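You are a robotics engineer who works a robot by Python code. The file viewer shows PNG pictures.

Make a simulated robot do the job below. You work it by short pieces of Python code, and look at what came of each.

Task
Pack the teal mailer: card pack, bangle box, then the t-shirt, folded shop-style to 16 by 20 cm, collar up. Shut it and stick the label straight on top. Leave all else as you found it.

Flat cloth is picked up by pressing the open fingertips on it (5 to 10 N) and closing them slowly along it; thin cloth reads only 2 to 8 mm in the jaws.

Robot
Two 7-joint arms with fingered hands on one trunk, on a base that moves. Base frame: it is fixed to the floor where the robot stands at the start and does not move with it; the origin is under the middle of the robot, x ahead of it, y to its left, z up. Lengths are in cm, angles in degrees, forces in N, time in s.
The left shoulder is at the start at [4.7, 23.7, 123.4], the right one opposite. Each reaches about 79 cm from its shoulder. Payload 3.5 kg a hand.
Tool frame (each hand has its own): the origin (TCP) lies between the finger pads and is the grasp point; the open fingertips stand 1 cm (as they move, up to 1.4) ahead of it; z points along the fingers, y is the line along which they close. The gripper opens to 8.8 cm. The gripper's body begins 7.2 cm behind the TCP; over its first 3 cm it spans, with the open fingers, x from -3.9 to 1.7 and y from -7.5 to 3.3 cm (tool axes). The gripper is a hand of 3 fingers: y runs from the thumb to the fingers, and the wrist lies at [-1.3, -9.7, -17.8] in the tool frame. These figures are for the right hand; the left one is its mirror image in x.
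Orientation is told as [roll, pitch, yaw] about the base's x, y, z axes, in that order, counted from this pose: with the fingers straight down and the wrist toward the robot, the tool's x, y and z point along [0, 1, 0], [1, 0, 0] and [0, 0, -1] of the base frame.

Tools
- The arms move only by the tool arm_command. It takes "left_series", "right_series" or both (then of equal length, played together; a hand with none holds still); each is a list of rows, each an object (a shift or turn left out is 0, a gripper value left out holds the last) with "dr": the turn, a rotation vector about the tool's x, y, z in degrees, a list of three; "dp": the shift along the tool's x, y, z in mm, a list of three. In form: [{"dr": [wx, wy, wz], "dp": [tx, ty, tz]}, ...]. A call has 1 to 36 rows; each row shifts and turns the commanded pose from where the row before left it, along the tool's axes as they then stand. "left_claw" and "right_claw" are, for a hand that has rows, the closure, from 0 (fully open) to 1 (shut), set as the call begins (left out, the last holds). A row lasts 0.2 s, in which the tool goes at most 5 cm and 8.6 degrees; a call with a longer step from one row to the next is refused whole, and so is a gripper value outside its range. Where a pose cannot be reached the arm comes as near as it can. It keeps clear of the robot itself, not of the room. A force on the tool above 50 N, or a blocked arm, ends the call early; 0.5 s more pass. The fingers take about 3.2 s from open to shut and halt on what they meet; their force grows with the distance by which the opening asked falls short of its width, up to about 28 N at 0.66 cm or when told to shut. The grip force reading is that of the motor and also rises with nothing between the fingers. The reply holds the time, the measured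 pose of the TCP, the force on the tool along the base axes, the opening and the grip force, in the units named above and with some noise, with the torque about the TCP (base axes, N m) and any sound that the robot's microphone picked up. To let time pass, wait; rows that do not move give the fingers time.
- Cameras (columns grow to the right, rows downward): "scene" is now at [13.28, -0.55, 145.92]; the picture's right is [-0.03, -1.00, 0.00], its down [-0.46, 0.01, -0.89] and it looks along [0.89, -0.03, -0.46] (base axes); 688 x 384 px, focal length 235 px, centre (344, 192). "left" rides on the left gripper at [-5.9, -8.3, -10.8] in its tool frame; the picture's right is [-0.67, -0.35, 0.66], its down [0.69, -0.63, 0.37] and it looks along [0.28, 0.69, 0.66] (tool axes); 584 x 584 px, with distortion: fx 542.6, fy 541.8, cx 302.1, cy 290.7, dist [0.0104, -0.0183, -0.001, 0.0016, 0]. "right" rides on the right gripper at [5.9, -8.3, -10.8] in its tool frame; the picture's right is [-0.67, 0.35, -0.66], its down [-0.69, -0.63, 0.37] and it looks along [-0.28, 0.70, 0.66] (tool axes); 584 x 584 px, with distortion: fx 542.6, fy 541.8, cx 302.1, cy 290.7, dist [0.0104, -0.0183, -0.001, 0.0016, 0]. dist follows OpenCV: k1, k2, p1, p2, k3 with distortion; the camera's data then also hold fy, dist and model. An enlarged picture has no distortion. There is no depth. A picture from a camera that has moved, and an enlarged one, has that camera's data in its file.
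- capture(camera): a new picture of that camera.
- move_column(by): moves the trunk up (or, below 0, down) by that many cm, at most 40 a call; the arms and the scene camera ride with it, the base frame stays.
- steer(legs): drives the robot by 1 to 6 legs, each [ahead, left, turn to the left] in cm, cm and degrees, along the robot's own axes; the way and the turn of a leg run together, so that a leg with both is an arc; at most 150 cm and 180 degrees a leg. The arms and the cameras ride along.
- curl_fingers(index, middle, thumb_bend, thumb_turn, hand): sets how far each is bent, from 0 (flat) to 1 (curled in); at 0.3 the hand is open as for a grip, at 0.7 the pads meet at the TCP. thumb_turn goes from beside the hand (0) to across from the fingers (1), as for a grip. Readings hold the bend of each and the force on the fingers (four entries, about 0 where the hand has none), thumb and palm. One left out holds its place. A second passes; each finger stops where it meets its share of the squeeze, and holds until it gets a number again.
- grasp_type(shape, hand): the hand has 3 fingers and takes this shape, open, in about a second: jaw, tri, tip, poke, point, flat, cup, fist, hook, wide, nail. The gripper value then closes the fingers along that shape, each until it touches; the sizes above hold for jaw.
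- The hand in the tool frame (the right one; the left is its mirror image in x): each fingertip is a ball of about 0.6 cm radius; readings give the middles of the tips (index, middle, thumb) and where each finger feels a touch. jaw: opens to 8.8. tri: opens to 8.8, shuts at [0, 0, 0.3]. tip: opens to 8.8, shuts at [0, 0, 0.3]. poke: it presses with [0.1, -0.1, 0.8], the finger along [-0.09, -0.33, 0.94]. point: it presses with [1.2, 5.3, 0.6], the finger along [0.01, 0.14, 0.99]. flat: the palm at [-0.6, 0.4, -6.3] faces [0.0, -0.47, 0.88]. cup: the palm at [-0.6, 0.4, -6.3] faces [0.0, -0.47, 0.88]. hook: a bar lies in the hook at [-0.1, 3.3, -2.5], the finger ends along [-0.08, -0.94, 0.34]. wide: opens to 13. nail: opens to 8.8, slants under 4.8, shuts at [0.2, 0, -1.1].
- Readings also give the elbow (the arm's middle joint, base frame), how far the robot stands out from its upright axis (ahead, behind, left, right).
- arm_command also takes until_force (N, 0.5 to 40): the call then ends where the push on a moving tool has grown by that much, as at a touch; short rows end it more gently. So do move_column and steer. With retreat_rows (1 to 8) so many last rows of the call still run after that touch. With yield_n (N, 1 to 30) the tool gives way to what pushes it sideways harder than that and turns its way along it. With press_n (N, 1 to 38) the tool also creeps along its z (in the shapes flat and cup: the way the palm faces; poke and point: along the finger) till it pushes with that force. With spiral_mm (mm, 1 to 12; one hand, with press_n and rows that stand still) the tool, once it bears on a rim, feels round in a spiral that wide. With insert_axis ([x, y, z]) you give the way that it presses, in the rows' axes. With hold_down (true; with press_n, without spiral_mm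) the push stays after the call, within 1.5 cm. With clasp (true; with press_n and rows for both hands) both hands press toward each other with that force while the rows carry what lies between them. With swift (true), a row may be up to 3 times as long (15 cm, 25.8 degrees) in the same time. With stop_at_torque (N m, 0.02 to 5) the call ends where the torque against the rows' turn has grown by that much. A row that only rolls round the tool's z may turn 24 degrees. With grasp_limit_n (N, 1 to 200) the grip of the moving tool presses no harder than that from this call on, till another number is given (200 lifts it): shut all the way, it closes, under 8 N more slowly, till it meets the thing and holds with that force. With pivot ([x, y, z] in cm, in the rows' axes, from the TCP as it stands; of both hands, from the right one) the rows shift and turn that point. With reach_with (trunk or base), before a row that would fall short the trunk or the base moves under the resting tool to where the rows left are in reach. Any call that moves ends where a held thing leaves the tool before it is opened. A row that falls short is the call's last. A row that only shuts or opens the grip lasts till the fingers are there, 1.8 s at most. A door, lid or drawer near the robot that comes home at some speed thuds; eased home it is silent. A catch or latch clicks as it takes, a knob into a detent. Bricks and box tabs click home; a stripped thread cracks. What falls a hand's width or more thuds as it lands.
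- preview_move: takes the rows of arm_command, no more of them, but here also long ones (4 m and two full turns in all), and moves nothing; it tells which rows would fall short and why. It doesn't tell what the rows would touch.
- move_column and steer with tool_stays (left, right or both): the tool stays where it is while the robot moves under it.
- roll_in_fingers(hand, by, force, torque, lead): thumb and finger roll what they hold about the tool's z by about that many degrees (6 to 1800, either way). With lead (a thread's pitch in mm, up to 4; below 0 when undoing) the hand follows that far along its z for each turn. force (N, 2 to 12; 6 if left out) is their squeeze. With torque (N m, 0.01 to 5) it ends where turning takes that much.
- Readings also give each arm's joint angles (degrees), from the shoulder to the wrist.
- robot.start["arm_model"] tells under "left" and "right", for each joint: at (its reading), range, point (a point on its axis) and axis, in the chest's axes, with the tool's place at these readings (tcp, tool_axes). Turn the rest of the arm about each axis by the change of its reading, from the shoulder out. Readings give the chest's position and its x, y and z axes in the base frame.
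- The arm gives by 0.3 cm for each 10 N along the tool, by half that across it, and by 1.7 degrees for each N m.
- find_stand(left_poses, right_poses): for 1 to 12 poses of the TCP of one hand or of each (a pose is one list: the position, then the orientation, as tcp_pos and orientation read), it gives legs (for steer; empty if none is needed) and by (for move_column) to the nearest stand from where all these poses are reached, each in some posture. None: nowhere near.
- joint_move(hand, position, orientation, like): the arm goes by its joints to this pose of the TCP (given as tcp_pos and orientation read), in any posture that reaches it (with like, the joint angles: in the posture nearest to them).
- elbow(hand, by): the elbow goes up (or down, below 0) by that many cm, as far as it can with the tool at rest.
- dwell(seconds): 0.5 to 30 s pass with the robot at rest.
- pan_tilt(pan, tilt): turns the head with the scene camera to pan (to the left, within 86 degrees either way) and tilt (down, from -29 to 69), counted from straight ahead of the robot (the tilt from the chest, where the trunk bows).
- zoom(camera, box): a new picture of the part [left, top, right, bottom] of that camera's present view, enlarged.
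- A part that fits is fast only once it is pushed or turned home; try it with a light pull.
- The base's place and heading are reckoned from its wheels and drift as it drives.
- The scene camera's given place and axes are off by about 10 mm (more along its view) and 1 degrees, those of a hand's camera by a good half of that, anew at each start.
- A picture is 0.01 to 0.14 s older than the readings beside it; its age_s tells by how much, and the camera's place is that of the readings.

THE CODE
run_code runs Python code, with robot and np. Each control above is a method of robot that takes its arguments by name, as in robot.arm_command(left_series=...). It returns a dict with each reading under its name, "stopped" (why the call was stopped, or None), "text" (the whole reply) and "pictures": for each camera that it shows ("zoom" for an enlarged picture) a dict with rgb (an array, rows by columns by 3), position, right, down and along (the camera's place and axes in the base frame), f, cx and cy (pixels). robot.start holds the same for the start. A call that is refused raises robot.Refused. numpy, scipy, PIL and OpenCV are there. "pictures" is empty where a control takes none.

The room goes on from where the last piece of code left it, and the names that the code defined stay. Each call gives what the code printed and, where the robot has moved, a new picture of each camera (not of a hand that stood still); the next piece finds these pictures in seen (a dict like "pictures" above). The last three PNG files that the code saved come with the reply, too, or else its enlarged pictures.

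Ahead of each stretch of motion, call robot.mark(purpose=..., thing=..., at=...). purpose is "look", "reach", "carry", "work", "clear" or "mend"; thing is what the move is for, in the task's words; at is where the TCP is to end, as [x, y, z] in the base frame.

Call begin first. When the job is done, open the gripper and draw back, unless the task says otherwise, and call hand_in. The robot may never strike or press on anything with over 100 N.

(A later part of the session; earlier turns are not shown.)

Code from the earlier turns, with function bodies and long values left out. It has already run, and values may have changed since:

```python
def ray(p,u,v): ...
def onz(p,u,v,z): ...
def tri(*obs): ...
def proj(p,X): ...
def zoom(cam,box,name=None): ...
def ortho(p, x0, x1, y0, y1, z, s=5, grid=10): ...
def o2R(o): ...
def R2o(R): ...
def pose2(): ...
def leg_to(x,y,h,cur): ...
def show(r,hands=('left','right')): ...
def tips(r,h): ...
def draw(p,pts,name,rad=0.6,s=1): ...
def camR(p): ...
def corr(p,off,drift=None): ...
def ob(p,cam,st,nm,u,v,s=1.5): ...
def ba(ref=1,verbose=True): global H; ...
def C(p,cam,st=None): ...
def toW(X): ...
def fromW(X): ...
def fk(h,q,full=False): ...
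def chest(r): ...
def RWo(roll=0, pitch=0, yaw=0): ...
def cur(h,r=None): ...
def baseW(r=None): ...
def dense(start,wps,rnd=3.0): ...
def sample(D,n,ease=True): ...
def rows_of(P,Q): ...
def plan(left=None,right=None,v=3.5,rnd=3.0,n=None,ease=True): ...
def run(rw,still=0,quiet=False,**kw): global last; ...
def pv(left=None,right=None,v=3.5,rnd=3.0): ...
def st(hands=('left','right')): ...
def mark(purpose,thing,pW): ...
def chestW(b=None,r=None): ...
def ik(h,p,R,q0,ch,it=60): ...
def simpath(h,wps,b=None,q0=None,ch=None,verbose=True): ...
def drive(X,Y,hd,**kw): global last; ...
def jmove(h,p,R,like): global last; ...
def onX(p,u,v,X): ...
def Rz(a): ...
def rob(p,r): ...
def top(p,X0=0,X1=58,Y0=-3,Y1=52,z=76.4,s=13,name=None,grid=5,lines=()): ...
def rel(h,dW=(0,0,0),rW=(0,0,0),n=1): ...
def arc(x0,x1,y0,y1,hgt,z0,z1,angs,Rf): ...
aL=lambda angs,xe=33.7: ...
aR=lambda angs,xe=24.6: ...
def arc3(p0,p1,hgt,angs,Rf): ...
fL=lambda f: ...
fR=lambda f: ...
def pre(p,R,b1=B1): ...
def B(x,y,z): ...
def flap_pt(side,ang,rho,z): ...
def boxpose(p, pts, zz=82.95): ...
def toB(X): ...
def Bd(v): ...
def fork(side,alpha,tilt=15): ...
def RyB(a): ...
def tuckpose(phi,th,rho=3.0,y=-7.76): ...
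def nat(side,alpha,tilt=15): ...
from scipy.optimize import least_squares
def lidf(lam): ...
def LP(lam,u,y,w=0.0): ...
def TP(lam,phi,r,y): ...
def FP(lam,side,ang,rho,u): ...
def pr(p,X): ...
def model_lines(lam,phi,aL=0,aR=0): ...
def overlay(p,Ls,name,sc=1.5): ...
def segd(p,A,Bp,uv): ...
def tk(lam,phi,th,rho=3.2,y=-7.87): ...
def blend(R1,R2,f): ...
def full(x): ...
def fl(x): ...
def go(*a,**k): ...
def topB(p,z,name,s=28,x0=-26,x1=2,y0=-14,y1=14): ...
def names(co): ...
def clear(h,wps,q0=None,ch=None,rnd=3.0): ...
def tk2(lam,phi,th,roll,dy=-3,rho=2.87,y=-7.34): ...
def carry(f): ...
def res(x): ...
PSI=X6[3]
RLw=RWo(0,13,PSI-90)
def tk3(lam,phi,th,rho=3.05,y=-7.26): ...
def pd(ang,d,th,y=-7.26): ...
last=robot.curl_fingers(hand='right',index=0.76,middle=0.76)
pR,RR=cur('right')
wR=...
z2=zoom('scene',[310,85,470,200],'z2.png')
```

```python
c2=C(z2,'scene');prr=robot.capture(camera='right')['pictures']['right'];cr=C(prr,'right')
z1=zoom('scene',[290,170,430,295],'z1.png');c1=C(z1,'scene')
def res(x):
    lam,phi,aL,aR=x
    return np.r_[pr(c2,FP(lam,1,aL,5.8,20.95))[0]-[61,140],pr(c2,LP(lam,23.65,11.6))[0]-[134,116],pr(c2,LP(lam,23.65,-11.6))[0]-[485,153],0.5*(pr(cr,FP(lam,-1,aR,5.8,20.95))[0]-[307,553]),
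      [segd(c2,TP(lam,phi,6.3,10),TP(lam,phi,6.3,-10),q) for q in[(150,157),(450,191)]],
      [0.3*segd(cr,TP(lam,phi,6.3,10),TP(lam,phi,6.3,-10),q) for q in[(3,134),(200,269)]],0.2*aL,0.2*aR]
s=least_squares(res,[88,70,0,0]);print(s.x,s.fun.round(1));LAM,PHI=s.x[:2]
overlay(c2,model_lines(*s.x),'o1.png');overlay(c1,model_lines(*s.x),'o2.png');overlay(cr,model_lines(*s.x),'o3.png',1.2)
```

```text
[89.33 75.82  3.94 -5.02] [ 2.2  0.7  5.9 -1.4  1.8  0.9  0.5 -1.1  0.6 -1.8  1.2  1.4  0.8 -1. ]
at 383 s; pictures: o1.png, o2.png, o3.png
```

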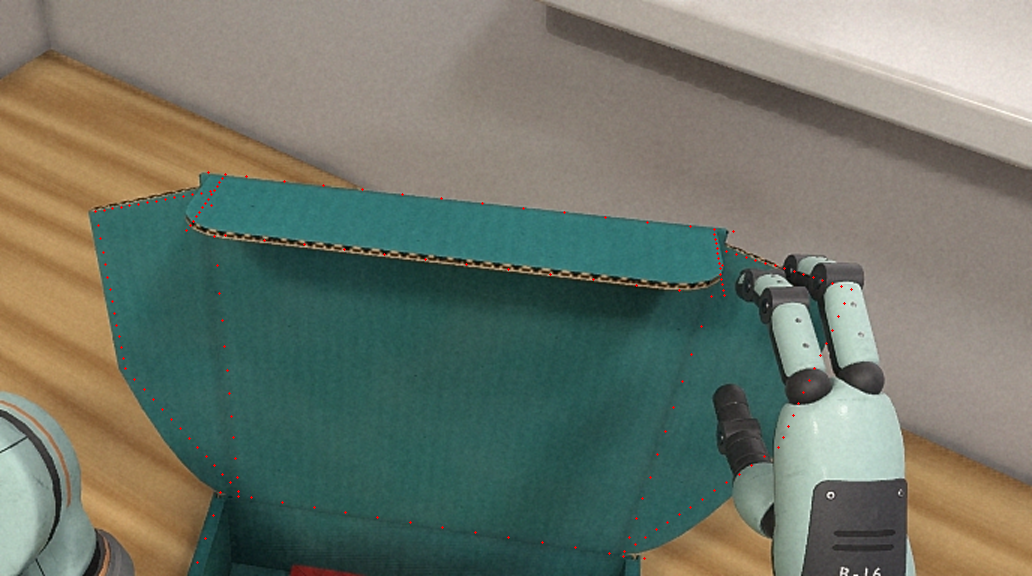

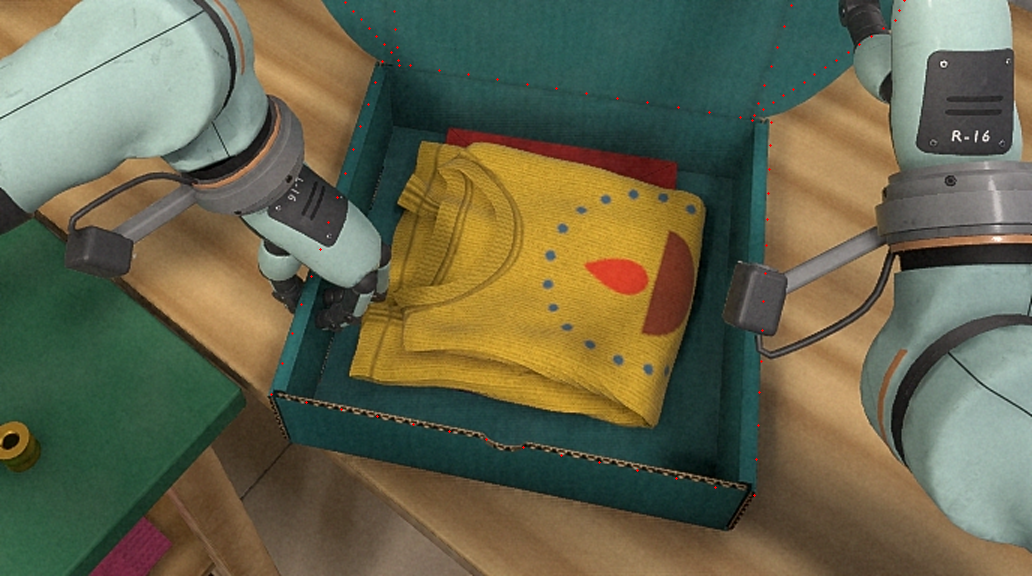

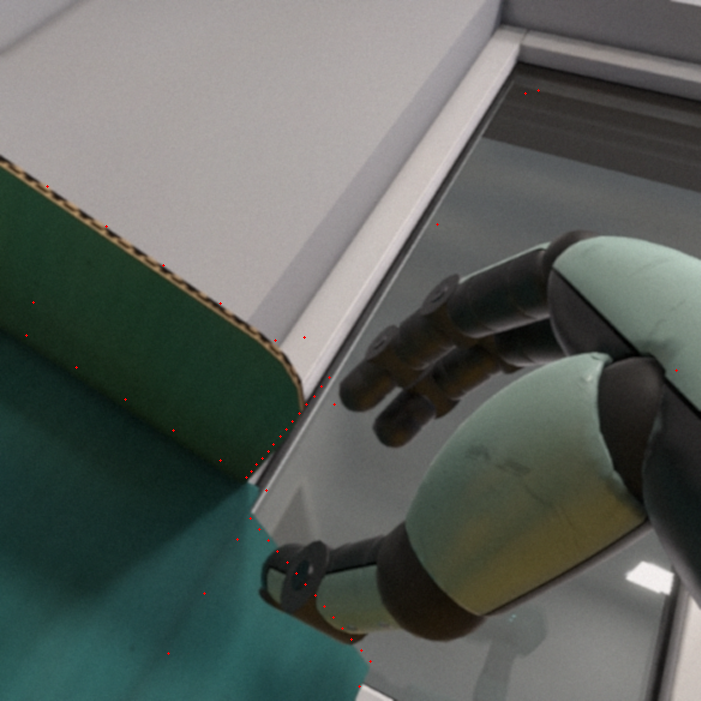

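```python
HC,PSI=boxpose(c1,dict(FL=(180,262),FR=(502,324),BR=(513,80),BL=(251,42)));print(HC,PSI)
s=least_squares(res,[88,70,0,0]);print(s.x,s.fun.round(1));LAM,PHI=s.x[:2]
U=17.4;TI=20
def tipT(sd): return np.array([-sd*0.5,0.65,0.28])
def push(sd,lam,a,alpha,rho=3.4,tilt=TI,u=U,tip=None):
    R_=nat(sd,alpha,tilt);ar=np.radians(a)
    c_=LP(lam,u,sd*(11.7+rho*np.cos(ar)+0.75*np.sin(ar)),rho*np.sin(ar)-0.75*np.cos(ar))
    return c_-R_@(tipT(sd) if tip is None else tip),R_
def gp(sd,a,alpha,rho=3.1): return FP(LAM,sd,a,rho,U),nat(sd,alpha,TI)
PRE={1:[(B(-18,12.6,86.5),RLw),(B(-13,22,97),blend(RLw,nat(1,0,TI),0.5)),(FP(LAM,1,0,9,U+2),nat(1,0,TI))],
     -1:[(B(-7,-19,104),blend(cur('right')[1],nat(-1,0,TI),0.55)),(FP(LAM,-1,0,9,U+2),nat(-1,0,TI))]}
for sd,h in((1,'left'),(-1,'right')):
    W_=PRE[sd]+[gp(sd,0,0),gp(sd,12,38),gp(sd,40,63),gp(sd,62,63),push(sd,LAM,85,30),push(sd,80,93,0),push(sd,55,93,0),push(sd,22,92,0)]
    simpath(h,W_);clear(h,W_,rnd=1)
```

```text
corners [[-1.48, 68.38], [10.19, 45.38], [31.57, 55.89], [19.83, 79.07]] res 0.2 centre [15.01 62.17]
[25.73 67.56  0.  ] 26.66847636762228
[89.15 75.61  1.44  0.92] [-0.9 -0.5  1.9 -0.8 -2.3 -0.7  0.1 -2.5 -0.3 -0.7  1.2  1.   0.3  0.2]
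left [ 3.99 70.74 86.5 ] err 0.01 q [ 30.  50. -33. 111. 101. -98. -10.] sh [-29.  61. 120.] el [-24.  85. 103.] wr [  3.  76. 106.]
left [ 4.24 81.38 97.  ] err 0.01 q [ 21.  62. -10.  93. 138. -86.  -1.] sh [-29.  61. 120.] el [-31.  88. 107.] wr [ -3.  95. 110.]
left [ 16.18  85.93 102.35] err 0.03 q [ 27.  56. -12.  83. 131. -52.  29.] sh [-29.  61. 120.] el [-27.  87. 105.] wr [ -0.  97. 107.]
left [ 18.86  80.67 100.35] err 0.02 q [ 29.  52. -18.  87. 121. -43.  33.] sh [-29.  61. 120.] el [-26.  86. 104.] wr [  3.  92. 105.]
left [ 18.31  80.32 100.34] err 0.03 q [ 14.  31.  -6. 115.  30. -52. 109.] sh [-30.  61. 120.] el [-28.  77.  95.] wr [ -1.  79. 105.]
left [ 17.4   79.12 100.32] err 0.00 q [ 13.   5.  -6. 120.  -7. -70. 124.] sh [-30.  61. 120.] el [-24.  65.  90.] wr [  0.  70. 105.]
left [ 17.15  77.97 100.31] err 0.00 q [ 12.   3.  -8. 121.  -9. -70. 124.] sh [-30.  61. 120.] el [-24.  64.  90.] wr [ -0.  68. 105.]
left [16.09 77.03 99.92] err 0.00 q [ 11.  36.  -9. 119.  36. -47. 105.] sh [-30.  61. 120.] el [-31.  79.  96.] wr [ -4.  78. 105.]
left [13.72 75.74 99.12] err 0.02 q [ 20.  63. -26. 105. 118. -25.  32.] sh [-29.  61. 120.] el [-31.  88. 106.] wr [ -3.  87. 104.]
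left [ 8.01 72.88 94.86] err 0.02 q [  6.  61. -22. 113. 116. -21.  24.] sh [-30.  61. 120.] el [-37.  86. 104.] wr [ -8.  84. 100.]
left [ 3.86 70.86 85.92] err 0.02 q [ -6.  46. -17. 106. 122. -30.   4.] sh [-30.  61. 120.] el [-40.  79.  98.] wr [-12.  82.  91.]
left err 0.03 stem 4.3 lowest elbow 90.3 [ 30.  74. -76. 107.  58.  30.  61.]
right [ 28.    47.44 104.  ] err 0.00 q [ 39.  61. -49. 121. 152.  35. -63.] sh [-10.  17. 120.] el [ 13.   2. 108.] wr [ 19.  30. 107.]
right [ 34.76  48.93 102.35] err 0.02 q [ 61.  60. -66.  86. 164. -19.  -1.] sh [-10.  18. 121.] el [ 18.   7. 114.] wr [ 34.  29. 107.]
right [ 32.14  54.22 100.35] err 0.01 q [ 63.  53. -70.  86. 160. -10.  -3.] sh [-10.  18. 121.] el [ 19.  10. 113.] wr [ 31.  35. 105.]
right [ 31.54  53.99 100.34] err 0.01 q [ 68.  51. -82. 109. 152.  64. -20.] sh [-10.  18. 121.] el [ 19.  12. 114.] wr [ 19.  39. 105.]
right [ 30.04  53.97 100.32] err 0.00 q [ 73.  38. -86. 109. 140. 113. -34.] sh [-10.  18. 121.] el [ 20.  19. 113.] wr [ 12.  46. 105.]
right [ 28.96  54.46 100.31] err 0.00 q [ 74.  36. -87. 109. 139. 116. -35.] sh [-10.  18. 121.] el [ 20.  20. 113.] wr [ 11.  46. 105.]
right [27.58 54.17 99.92] err 0.00 q [ 68.  54. -84. 114. 150.  59. -18.] sh [-10.  18. 121.] el [ 19.  11. 114.] wr [ 17.  38. 105.]
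right [25.13 53.04 99.12] err 0.01 q [ 60.  58. -74. 103. 148.   4.   0.] sh [-10.  18. 121.] el [ 18.   7. 113.] wr [ 24.  33. 104.]
right [19.42 50.17 94.86] err 0.01 q [ 48.  60. -71. 112. 141.  11.  -5.] sh [-10.  17. 120.] el [ 15.   4. 110.] wr [ 18.  31. 100.]
right [15.32 48.04 85.92] err 0.03 q [ 25.  50. -58. 106. 129.   2.  -8.] sh [-10.  17. 120.] el [  8.   2. 101.] wr [14. 28. 91.]
right err 0.02 stem 60.9 lowest elbow 97.6 [ 25.  50. -58. 106. 129.   2.  -9.]
at 383 s; pictures: none, as the robot has not moved
```

```python
def seq(sd,t2):
    return PRE[sd]+[gp(sd,0,0),gp(sd,12,38),gp(sd,40,63),gp(sd,62,63),push(sd,LAM,85,30,tilt=(TI+t2)/2),push(sd,80,93,0,tilt=t2),push(sd,55,93,0,tilt=t2),push(sd,22,92,0,tilt=t2)]
ch0=chestW()
for dz in(0,6,11):
    ch=(ch0[0]+[-0.05*dz,0,dz],ch0[1])
    for t2 in(20,35,50):
        for sd,h in((1,'left'),(-1,'right')):
            q_,e_,_=ik(h,*cur(h),last[h+'_joint angles'],ch,200)
            print(dz,t2,end=' ');clear(h,seq(sd,t2),q0=q_,ch=ch,rnd=1)
```

```text
0 20 left err 0.03 stem 4.3 lowest elbow 90.3 [ 30.  74. -76. 107.  58.  30.  61.]
0 20 right err 0.02 stem 60.9 lowest elbow 97.6 [ 25.  50. -58. 106. 129.   2.  -9.]
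0 35 left err 0.03 stem 4.5 lowest elbow 90.3 [ -4.  52. -19. 115.  81. -29.  40.]
0 35 right err 0.03 stem 61.0 lowest elbow 97.6 [ 57.  58. -94. 114. 138.  29. -17.]
0 50 left err 0.03 stem 3.5 lowest elbow 90.4 [ -5.  40. -10. 122.  63. -57.  56.]
0 50 right err 0.25 stem 61.2 lowest elbow 97.6 [  95.   42. -135.  119.  140.   54.   -6.]
6 20 left err 0.03 stem 7.5 lowest elbow 95.7 [ -5.  35. -15.  93. 127. -39.  -6.]
6 20 right err 0.02 stem 60.9 lowest elbow 101.9 [ 16.  38. -48.  92. 138. -12. -23.]
6 35 left err 0.02 stem 7.9 lowest elbow 95.8 [ -4.  41. -18. 103.  91. -31.  20.]
6 35 right err 0.02 stem 61.0 lowest elbow 102.3 [ 40.  51. -80. 103. 138.  18. -25.]
6 50 left err 0.03 stem 8.1 lowest elbow 95.9 [ -6.  31. -10. 112.  64. -52.  40.]
6 50 right err 0.03 stem 61.2 lowest elbow 102.3 [  76.   45. -120.  109.  141.   46.  -18.]
11 20 left err 0.03 stem 11.8 lowest elbow 100.7 [ 28.  57. -80.  81.  41.  41.  68.]
11 20 right err 0.03 stem 60.9 lowest elbow 102.9 [  9.  23. -32.  79. 125. -30. -17.]
11 35 left err 0.03 stem 10.9 lowest elbow 100.7 [ -3.  35. -18.  92. 101. -33.   3.]
11 35 right err 0.03 stem 61.0 lowest elbow 106.5 [ 30.  43. -70.  91. 133.   8. -23.]
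11 50 left err 0.02 stem 11.7 lowest elbow 100.8 [ -5.  29. -13. 102.  65. -44.  30.]
11 50 right err 0.03 stem 61.2 lowest elbow 106.5 [  62.   44. -110.   99.  139.   39.  -23.]
at 383 s; pictures: none, as the robot has not moved
```

```python
mark('clear','left wall of the teal mailer',cur('left')[0]+[0,0,12])
run({'left':[dict(dp=[0,0,0],dr=[0,0,0])]*2},left_claw=0.6,grasp_limit_n=200,quiet=True)
print(last['left_width'])
last=robot.move_column(by=12,tool_stays='right');st()
PRE[1]=[(B(-12,22,99),blend(RLw,nat(1,0,TI),0.55)),(FP(LAM,1,0,9,U+2),nat(1,0,TI))]
for sd,h in((1,'left'),(-1,'right')): clear(h,seq(sd,35),rnd=1)
r=pv(left=PRE[1],right=PRE[-1])
if 'every row' in r['text']:
    mark('reach','side flaps of the teal mailer',PRE[1][-1][0])
    go(left=PRE[1],right=PRE[-1],v=3.5,rnd=2.5,left_claw=0.6,right_claw=0.6)
    z2=zoom('scene',[280,110,490,320],'z2.png');overlay(C(z2,'scene'),model_lines(LAM,PHI),'o1.png')
    for h in('left','right'): overlay(C(robot.capture(camera=h)['pictures'][h],h),model_lines(LAM,PHI),f'o_{h}.png',1.1)
```

```text
3.51
t 387.1 stopped None base [-24.11  36.91  23.2 ] chest [-26.15  36.11 132.35]
  ! ['stops so far: 1']
  left [ 4.2  70.51 93.7 ] [ -0.1  13.  -63.7] F [-0.74  0.5   0.  ] w 3.51 g 0.0 ff [0.0, 0.0, 0.0, 0.0, 0.1, 0.0] 
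     q [36.9, 53.0, -53.5, 100.4, 98.2, -75.5, -21.8] el [-23.76  85.67 118.6 ]
  right [ 25.16  53.04 105.73] [ 16.2 -77.8  24.9] F [ 1.45 -2.01  1.9 ] w 4.03 g 0.1 ff [0.1, 0.0, 0.0, 0.0, 0.1, 0.1] 
     q [29.1, 27.0, -63.6, 86.8, 67.6, 67.6, -67.8] el [  5.85  12.72 108.7 ]
left err 0.03 stem 12.4 lowest elbow 110.8 [  8.  49. -46.  86. 151. -13. -38.]
right err 0.03 stem 61.0 lowest elbow 108.8 [ 25.  38. -67.  83. 122.   2. -12.]
preview 19 every row is in reach
left fingertips at the last pose, as now bent (base frame): [[131.9, -38.1, 102.9], [132.4, -37.9, 101.5], [129.5, -34.0, 102.4]]
right fingertips at the last pose, as now bent (base frame): [[98.7, -61.1, 102.8], [98.3, -61.3, 101.5], [95.6, -56.9, 102.4]]
t 391.3 stopped None base [-24.11  36.91  23.2 ] chest [-26.08  36.14 132.33]
  ! ["left joints allow a turn about the tool's z of: [30.0, -100.0]", "right joints allow a turn about the tool's z of: [100.0, -30.0]", 'stops so far: 1']
  left [ 16.17  85.97 102.46] [-69.9   0.1  26.4] F [ 1.67 -1.13  0.  ] w 3.55 g 0.0 ff [0.1, 0.0, 0.0, 0.1, 0.0, 0.1] 
     q [27.8, 42.8, -17.9, 57.5, 140.6, -58.0, 4.6] el [-24.64  82.87 114.  ]
  right [ 34.75  48.94 102.43] [69.8  0.2 26.8] F [ 2.07 -1.08  0.9 ] w 3.59 g 0.1 ff [0.0, 0.1, 0.0, 0.0, 0.1, 0.1] 
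     q [37.9, 31.8, -32.6, 59.4, 131.5, -43.6, 6.8] el [ 10.97  12.54 113.6 ]
at 391 s; pictures: scene, right, left, o1.png, o_left.png, o_right.png
```

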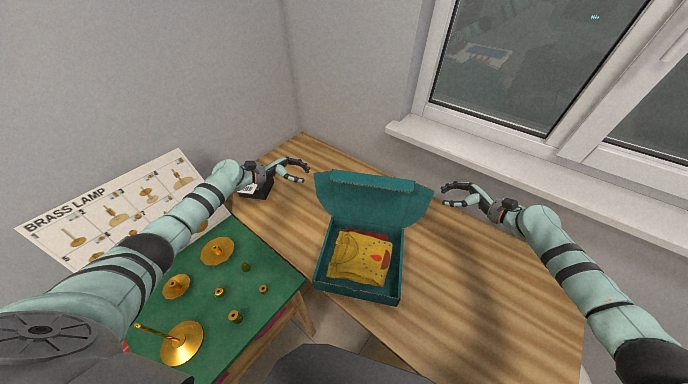

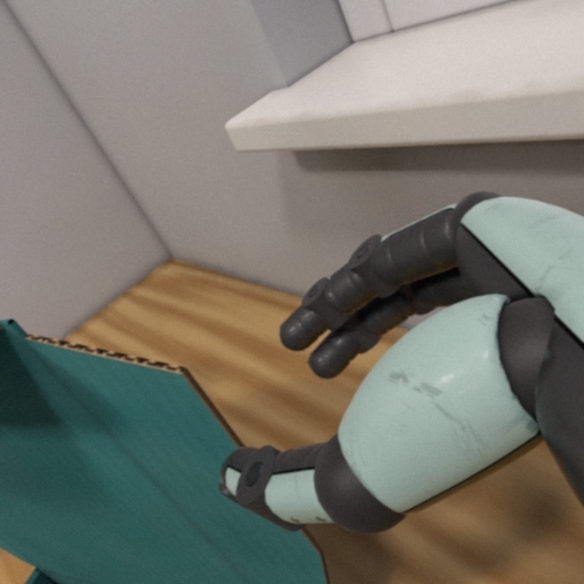

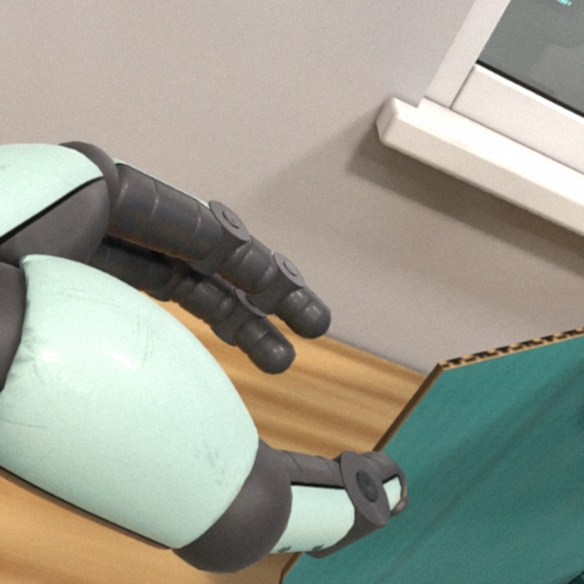

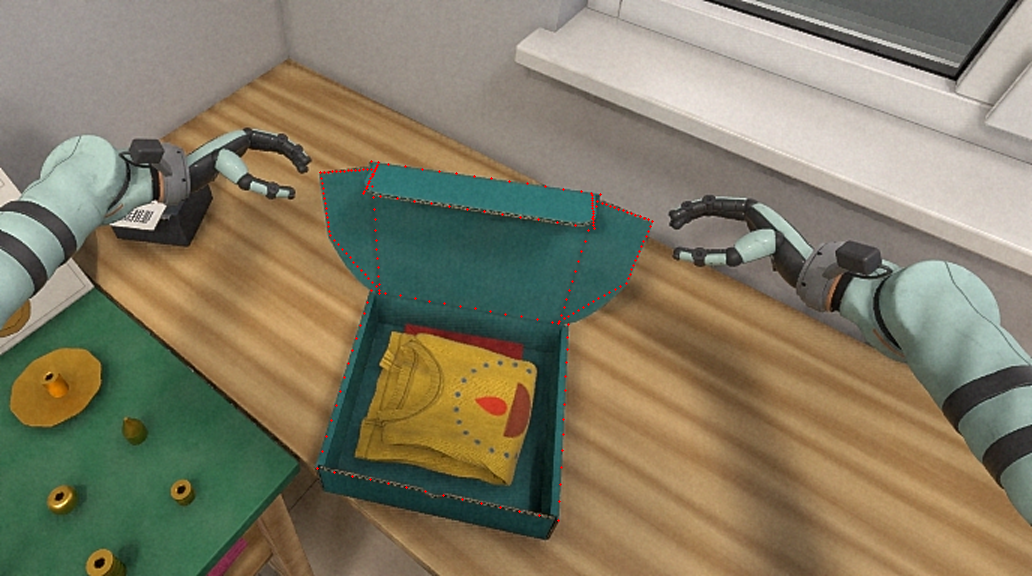

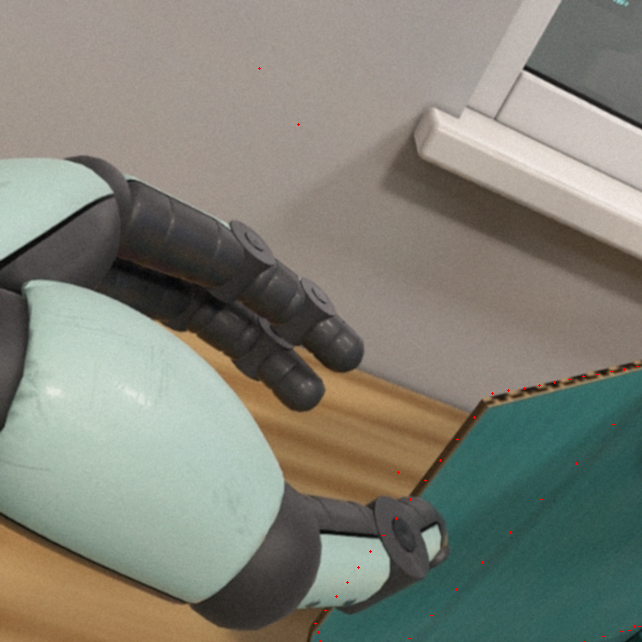

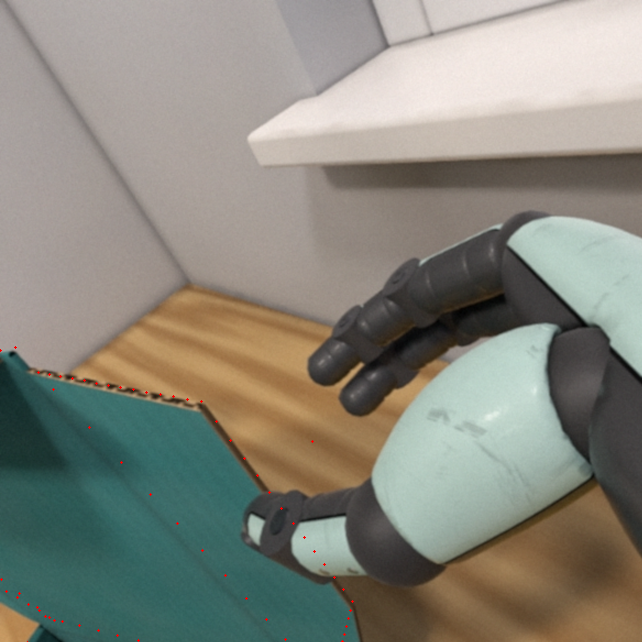

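```python
mark('reach','side flaps of the teal mailer',gp(1,1,12)[0])
go(left=[gp(1,1,12)],right=[gp(-1,1,12)],v=2.0,quiet=True)
run({'left':[dict(dp=[0,0,0],dr=[0,0,0])]*4,'right':[dict(dp=[0,0,0],dr=[0,0,0])]*4},left_claw=1.0,right_claw=1.0,grasp_limit_n=200)
print(last['left_fingertips'],last['right_fingertips'])
WL=[gp(1,*a) for a in[(4,27),(16,42),(40,62),(68,63)]];WR=[gp(-1,*a) for a in[(4,27),(16,42),(40,62),(68,63)]]
clear('left',WL,rnd=.3);clear('right',WR,rnd=.3);r=pv(left=WL,right=WR,rnd=0.3)
```

```text
t 395.3 stopped None base [-24.11  36.91  23.2 ] chest [-26.09  36.1  132.33]
  ! ['left_mean force: [-0.95, -1.76, -1.19]', 'left_touch: [[-0.36, -0.04, 0.18], [1.1, 0.17, 0.15], [0.03, -0.25, 0.15]]', 'right_mean force: [-0.13, -0.75, 0.87]', 'right_touch: [[0.46, -0.11, 0.27], [-0.93, 0.03, 0.33], [0.03, -0.32, 0.23]]', "left joints allow a turn about the tool's z of: [50.0, -120.0]", "right joints allow a turn about the tool's z of: [0.0, -50.0]", 'stops so far: 1']
  left [ 18.9   80.53 100.38] [-70.3  -0.   38.8] F [ 2.74 -2.89 -1.5 ] w 0.0 g 28.3 ff [15.6, 10.5, 0.0, 0.0, 25.9, 0.0] 
     q [21.3, 40.6, -24.8, 74.6, 121.7, -26.0, 10.6] el [-26.88  81.15 111.5 ]
  right [ 32.1   54.23 100.35] [70.3 -0.1 14.9] F [-0.91  1.53  1.5 ] w 0.0 g 28.1 ff [16.4, 9.2, 0.0, 0.0, 25.2, 0.0] 
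     q [37.0, 30.9, -46.4, 69.9, 111.7, -11.5, 18.1] el [ 10.11  12.86 112.5 ]
[[-0.46, 0.31, 0.32], [1.06, 0.59, 0.23], [-0.03, -0.61, 0.1]] [[0.56, 0.28, 0.29], [-0.99, 0.4, 0.31], [0.06, -0.69, 0.22]]
left err 0.03 stem 16.8 lowest elbow 111.4 [ 34.  45. -66. 100. 127.  86. -26.]
right err 0.03 stem 60.3 lowest elbow 112.6 [ 52.  25. -83.  86. 131.  96. -25.]
preview 9 every row is in reach
left fingertips at the last pose, as now bent (base frame): [[123.4, -38.3, 100.6], [123.5, -37.8, 99.1], [122.4, -38.1, 100.2]]
right fingertips at the last pose, as now bent (base frame): [[102.0, -52.8, 100.7], [101.5, -52.8, 99.3], [102.2, -51.9, 100.3]]
at 395 s; pictures: scene, right, left
```

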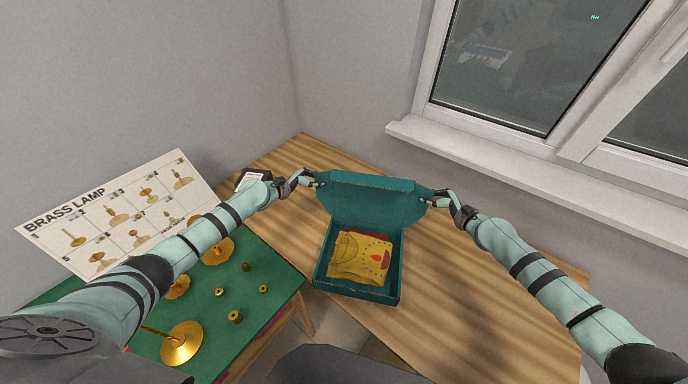

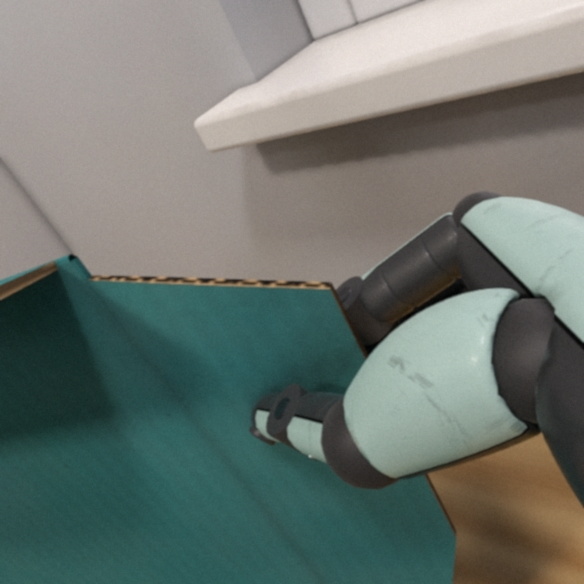

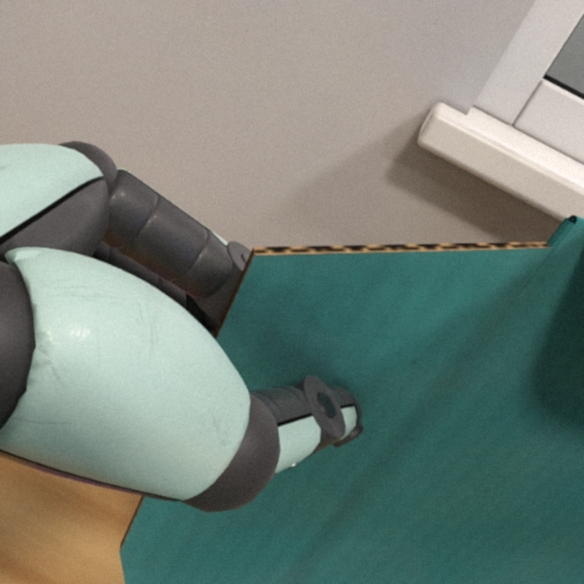

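```python
mark('work','side flaps of the teal mailer',WL[-1][0])
go(left=WL,right=WR,v=2.0,rnd=0.3,until_force=22,still=2)
print(last['left_fingertips'],last['right_fingertips'])
z2=zoom('scene',[290,140,460,310],'z2.png');overlay(C(z2,'scene'),model_lines(LAM,PHI,65,65),'o1.png')
for h in('left','right'): overlay(C(robot.capture(camera=h)['pictures'][h],h),model_lines(LAM,PHI,65,65),f'o_{h}.png',1.1)
```

```text
t 399.2 stopped None base [-24.11  36.91  23.2 ] chest [-26.16  36.09 132.32]
  ! ['left_mean force: [10.03, 4.71, 1.81]', 'left_touch: [[-0.34, 0.16, 0.34], [1.0, 0.16, 0.33], [0.07, -0.16, 0.12]]', 'right_mean force: [-9.64, -7.66, 1.74]', 'right_touch: [[0.52, 0.0, 0.25], [-1.01, 0.12, 0.24], [-0.03, -0.26, 0.2]]', "left joints allow a turn about the tool's z of: [360.0, -190.0]", "right joints allow a turn about the tool's z of: [110.0, -250.0]", 'stops so far: 1']
  left [ 16.85  78.1  100.24] [-69.6  -0.6  90. ] F [-3.39 10.14  1.8 ] w 0.0 g 28.0 ff [19.4, 12.7, 0.0, 0.0, 23.4, 0.0] 
     q [34.9, 46.1, -67.8, 100.8, 126.9, 87.8, -26.0] el [-22.87  83.24 115.1 ]
  right [ 28.88  54.26 100.26] [ 69.8  -0.2 -37.3] F [ 6.03 -9.99  2.  ] w 0.0 g 27.9 ff [20.5, 11.6, 0.0, 0.1, 23.4, 0.0] 
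     q [54.5, 24.9, -86.0, 86.4, 131.9, 98.4, -23.8] el [ 13.2   20.11 116.7 ]
[[-0.41, 0.39, 0.27], [1.06, 0.4, 0.31], [-0.02, -0.48, 0.1]] [[0.45, 0.35, 0.44], [-0.87, 0.37, 0.3], [-0.01, -0.63, 0.1]]
at 399 s; pictures: scene, right, left, o1.png, o_left.png, o_right.png
```

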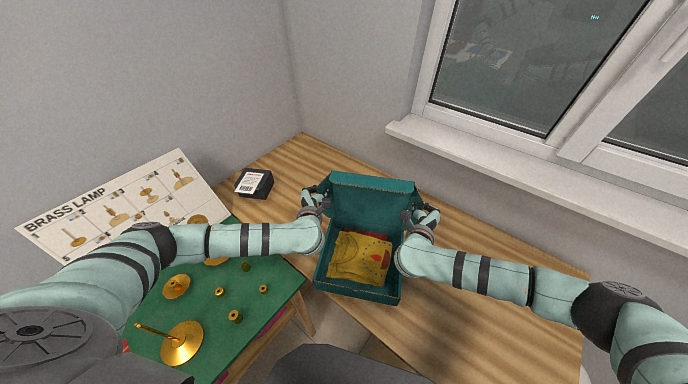

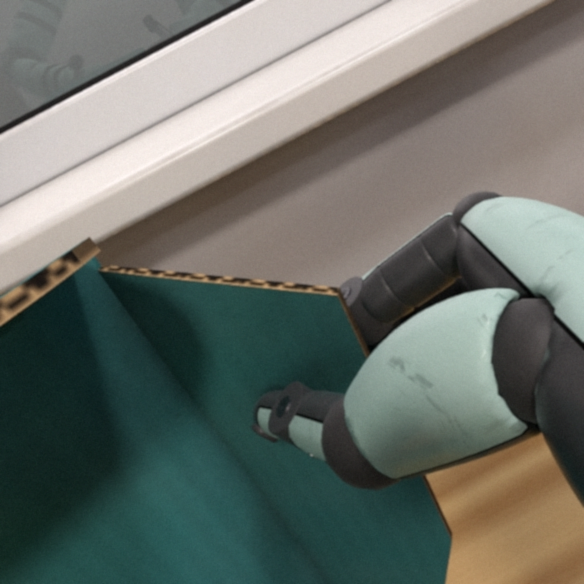

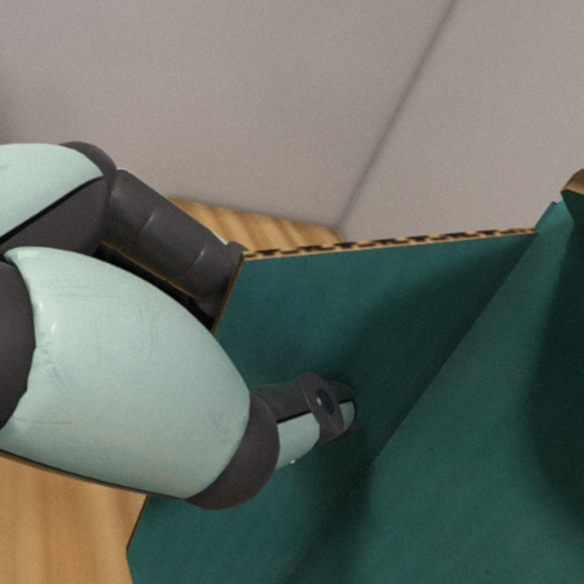

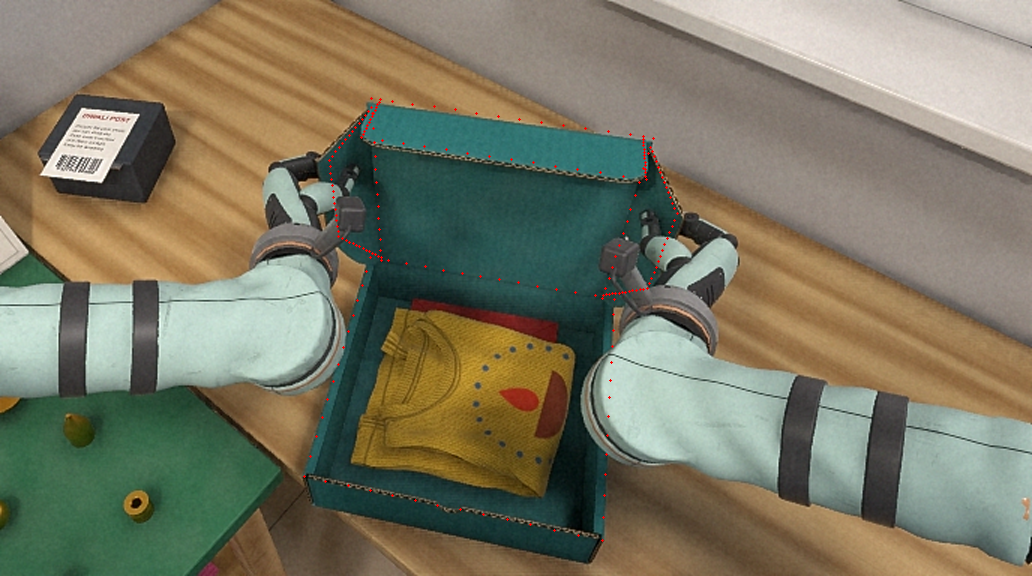

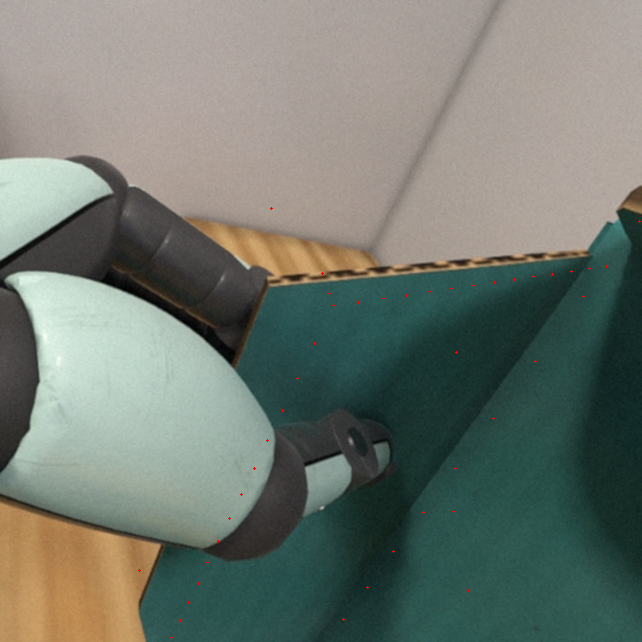

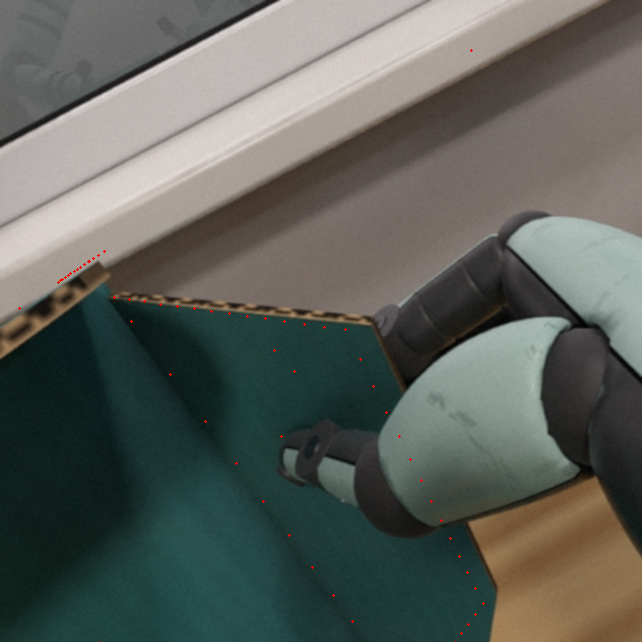

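```python
WL=[gp(1,82,64,3.0),gp(1,96,63,3.0)];WR=[gp(-1,82,64,3.0),gp(-1,96,63,3.0)]
mark('work','side flaps of the teal mailer',WL[-1][0])
go(left=WL,right=WR,v=0.8,rnd=0.2,until_force=14,still=1)
pl_=C(robot.capture(camera='left')['pictures']['left'],'left');pr_=C(robot.capture(camera='right')['pictures']['right'],'right')
overlay(pl_,model_lines(LAM,PHI,85,85),'o_left.png',1.0);overlay(pr_,model_lines(LAM,PHI,85,85),'o_right.png',1.0)
z2=zoom('scene',[290,140,460,310],'z2.png');overlay(C(z2,'scene'),model_lines(LAM,PHI,85,85),'o1.png')
print(last['left_bend'],last['right_bend'],last['left_fingertips'],last['right_fingertips'])
```

```text
t 400.8 stopped stopped in row 4 (left hand): the force on the tool changed by as much as was asked; the commanded pose now lies on the row's line, as far along as the tool got base [-24.11  36.91  23.2 ] chest [-26.19  36.12 132.27]
  ! ['left_touch: [[-0.47, 0.22, 0.33], [0.3, 0.21, 0.52], [-0.23, -0.2, 0.12]]', 'right_touch: [[0.49, 0.11, 0.47], [-0.98, -0.04, 0.18], [0.07, -0.34, 0.07]]', "left joints allow a turn about the tool's z of: [360.0, -160.0]", "right joints allow a turn about the tool's z of: [110.0, -240.0]", 'stops so far: 1', "stopped in row 4 (left hand): the force on the tool changed by as much as was asked; the commanded pose now lies on the row's line, as far along as the tool got"]
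  left [ 17.08  77.34 100.16] [-69.8  -0.1  91.9] F [-2.48  8.6   0.6 ] w 0.15 g 28.5 ff [23.5, 9.9, 0.0, 0.0, 22.5, 0.1] 
     q [34.9, 43.7, -67.3, 100.3, 125.5, 91.4, -27.9] el [-22.27  82.45 114.4 ]
  right [ 28.44  54.91 100.24] [ 70.2  -0.2 -38.1] F [ 3.18 -8.7   2.3 ] w 0.0 g 27.4 ff [22.7, 9.3, 0.0, 0.0, 24.1, 0.0] 
     q [55.1, 23.2, -86.6, 85.2, 131.4, 100.4, -24.0] el [ 13.02  21.04 116.6 ]
[0.71, 0.7, 0.69, 1.0] [0.7, 0.71, 0.68, 1.0] [[-0.51, 0.44, 0.27], [0.53, 0.53, 0.23], [-0.23, -0.49, 0.1]] [[0.45, 0.35, 0.44], [-0.97, 0.31, 0.15], [0.08, -0.57, 0.17]]
at 401 s; pictures: scene, right, left, o_right.png, z2.png, o1.png
```

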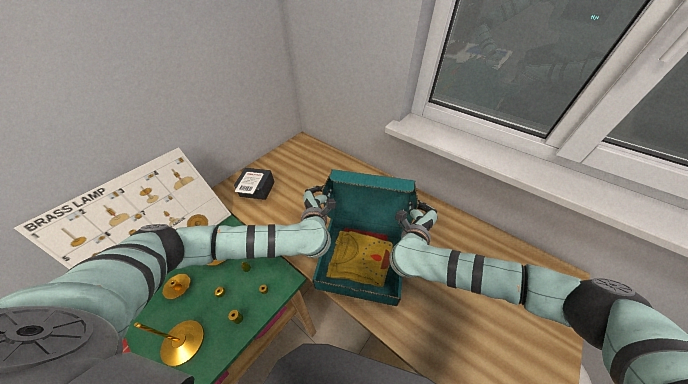

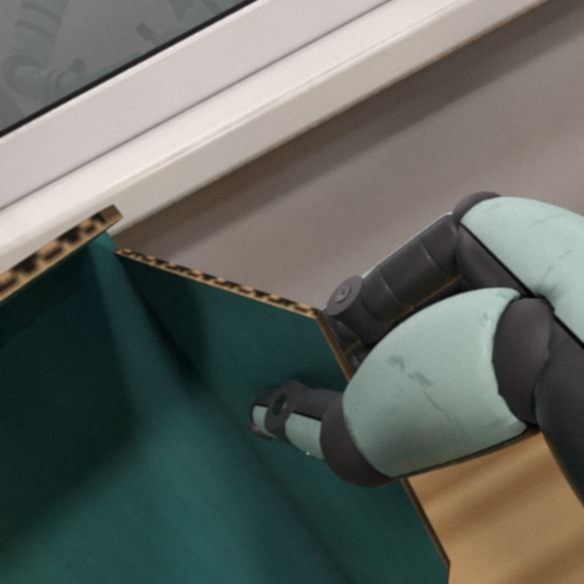

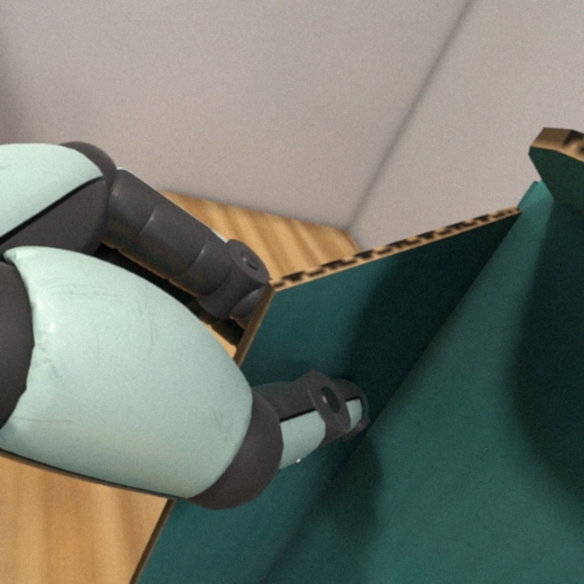

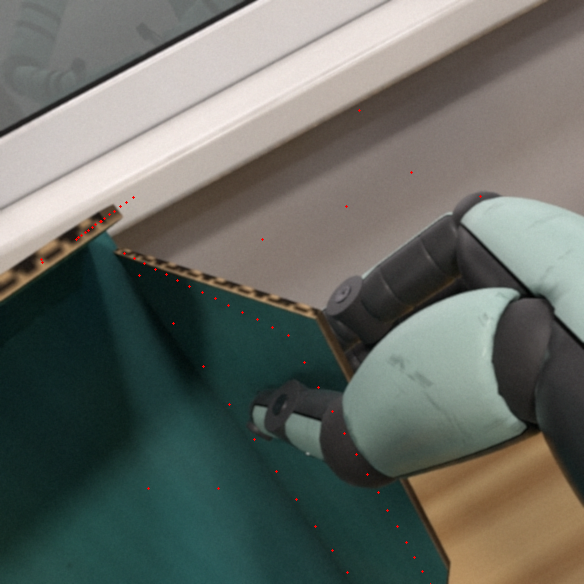

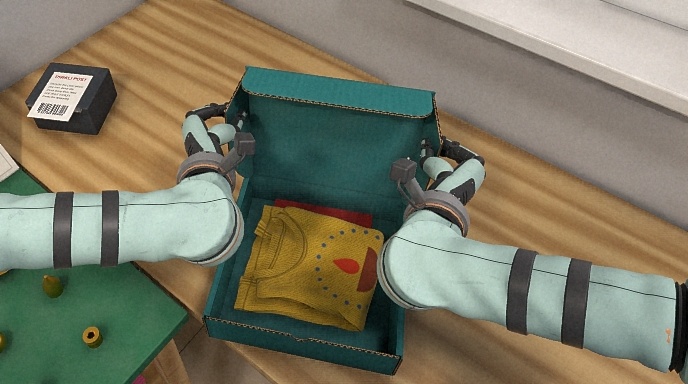

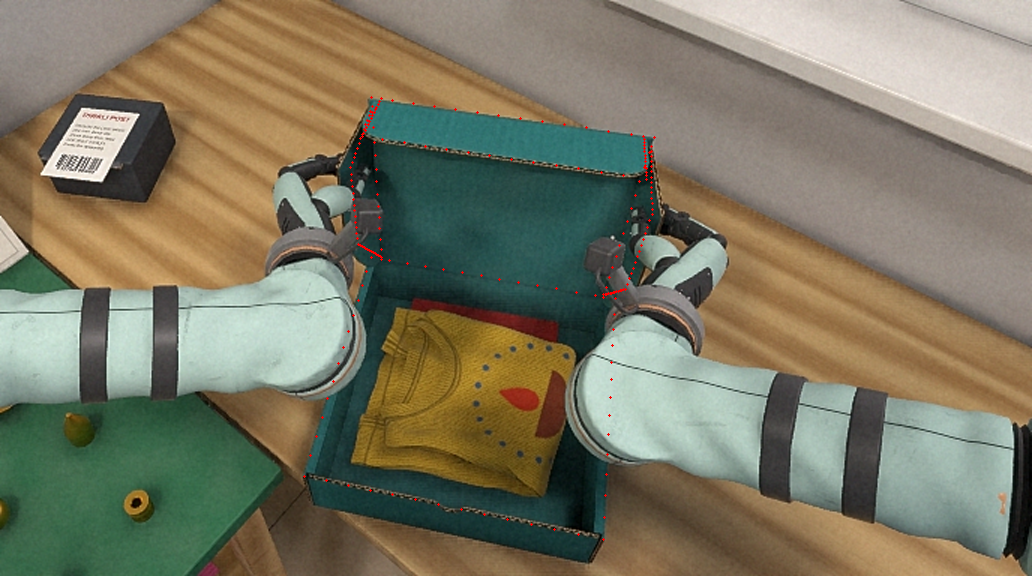

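```python
mark('work','side flaps of the teal mailer',cur('left')[0])
last=robot.curl_fingers(hand='left',thumb_bend=0.28)
last=robot.curl_fingers(hand='right',thumb_bend=0.28);st()
print(last['left_bend'],last['right_bend'],last['left_fingertips'],last['right_fingertips'])
pl_=C(robot.capture(camera='left')['pictures']['left'],'left');pr_=C(robot.capture(camera='right')['pictures']['right'],'right')
z2=zoom('scene',[290,140,460,310],'z2.png');overlay(C(z2,'scene'),model_lines(LAM,PHI,65,65),'o1.png')
for h in('left','right'):
    p_,R_=cur(h);print(h,[toB(p_+R_@np.array(t_)).round(2) for t_ in last[h+'_fingertips']])
```

```text
t 402.9 stopped None base [-24.11  36.91  23.2 ] chest [-26.19  36.1  132.27]
  ! ['left_mean force: [5.54, 2.09, 0.0]', 'left_touch: [[-0.4, 0.39, 0.36], -, -]', 'right_mean force: [-5.77, -4.2, 2.99]', 'right_touch: [[0.61, 0.09, 0.47], [-1.03, 0.04, 0.38], -]', 'stops so far: 1']
  left [ 17.12  77.2  100.15] [-69.8   0.   91.6] F [-0.41  6.01  0.1 ] w 4.03 g 2.5 ff [5.9, 0.0, 0.1, 0.0, 0.0, 0.0] 
     q [34.9, 43.7, -67.4, 100.3, 125.6, 91.1, -27.8] el [-22.26  82.45 114.4 ]
  right [ 28.41  55.   100.25] [ 70.2  -0.1 -37.9] F [ 2.6 -6.2  3. ] w 3.92 g 2.7 ff [3.2, 1.8, 0.0, 0.0, 0.0, 0.0] 
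     q [55.1, 23.2, -86.6, 85.2, 131.5, 100.1, -23.9] el [ 13.02  21.04 116.6 ]
[0.69, 0.69, 0.34, 1.0] [0.66, 0.7, 0.33, 1.0] [[-0.49, 0.57, 0.34], [0.54, 0.61, 0.29], [0.45, -4.85, 0.12]] [[0.6, 0.54, 0.38], [-0.99, 0.35, 0.27], [-0.53, -4.83, 0.25]]
left [array([ -2.68,  12.79, 100.49]), array([-3.03, 13.  , 99.54]), array([-5.46,  8.11, 99.69])]
right [array([ -2.5 , -12.68, 100.69]), array([ -3.16, -12.78,  99.23]), array([-5.26, -8.04, 99.66])]
at 403 s; pictures: scene, right, left, z2.png, o1.png
```

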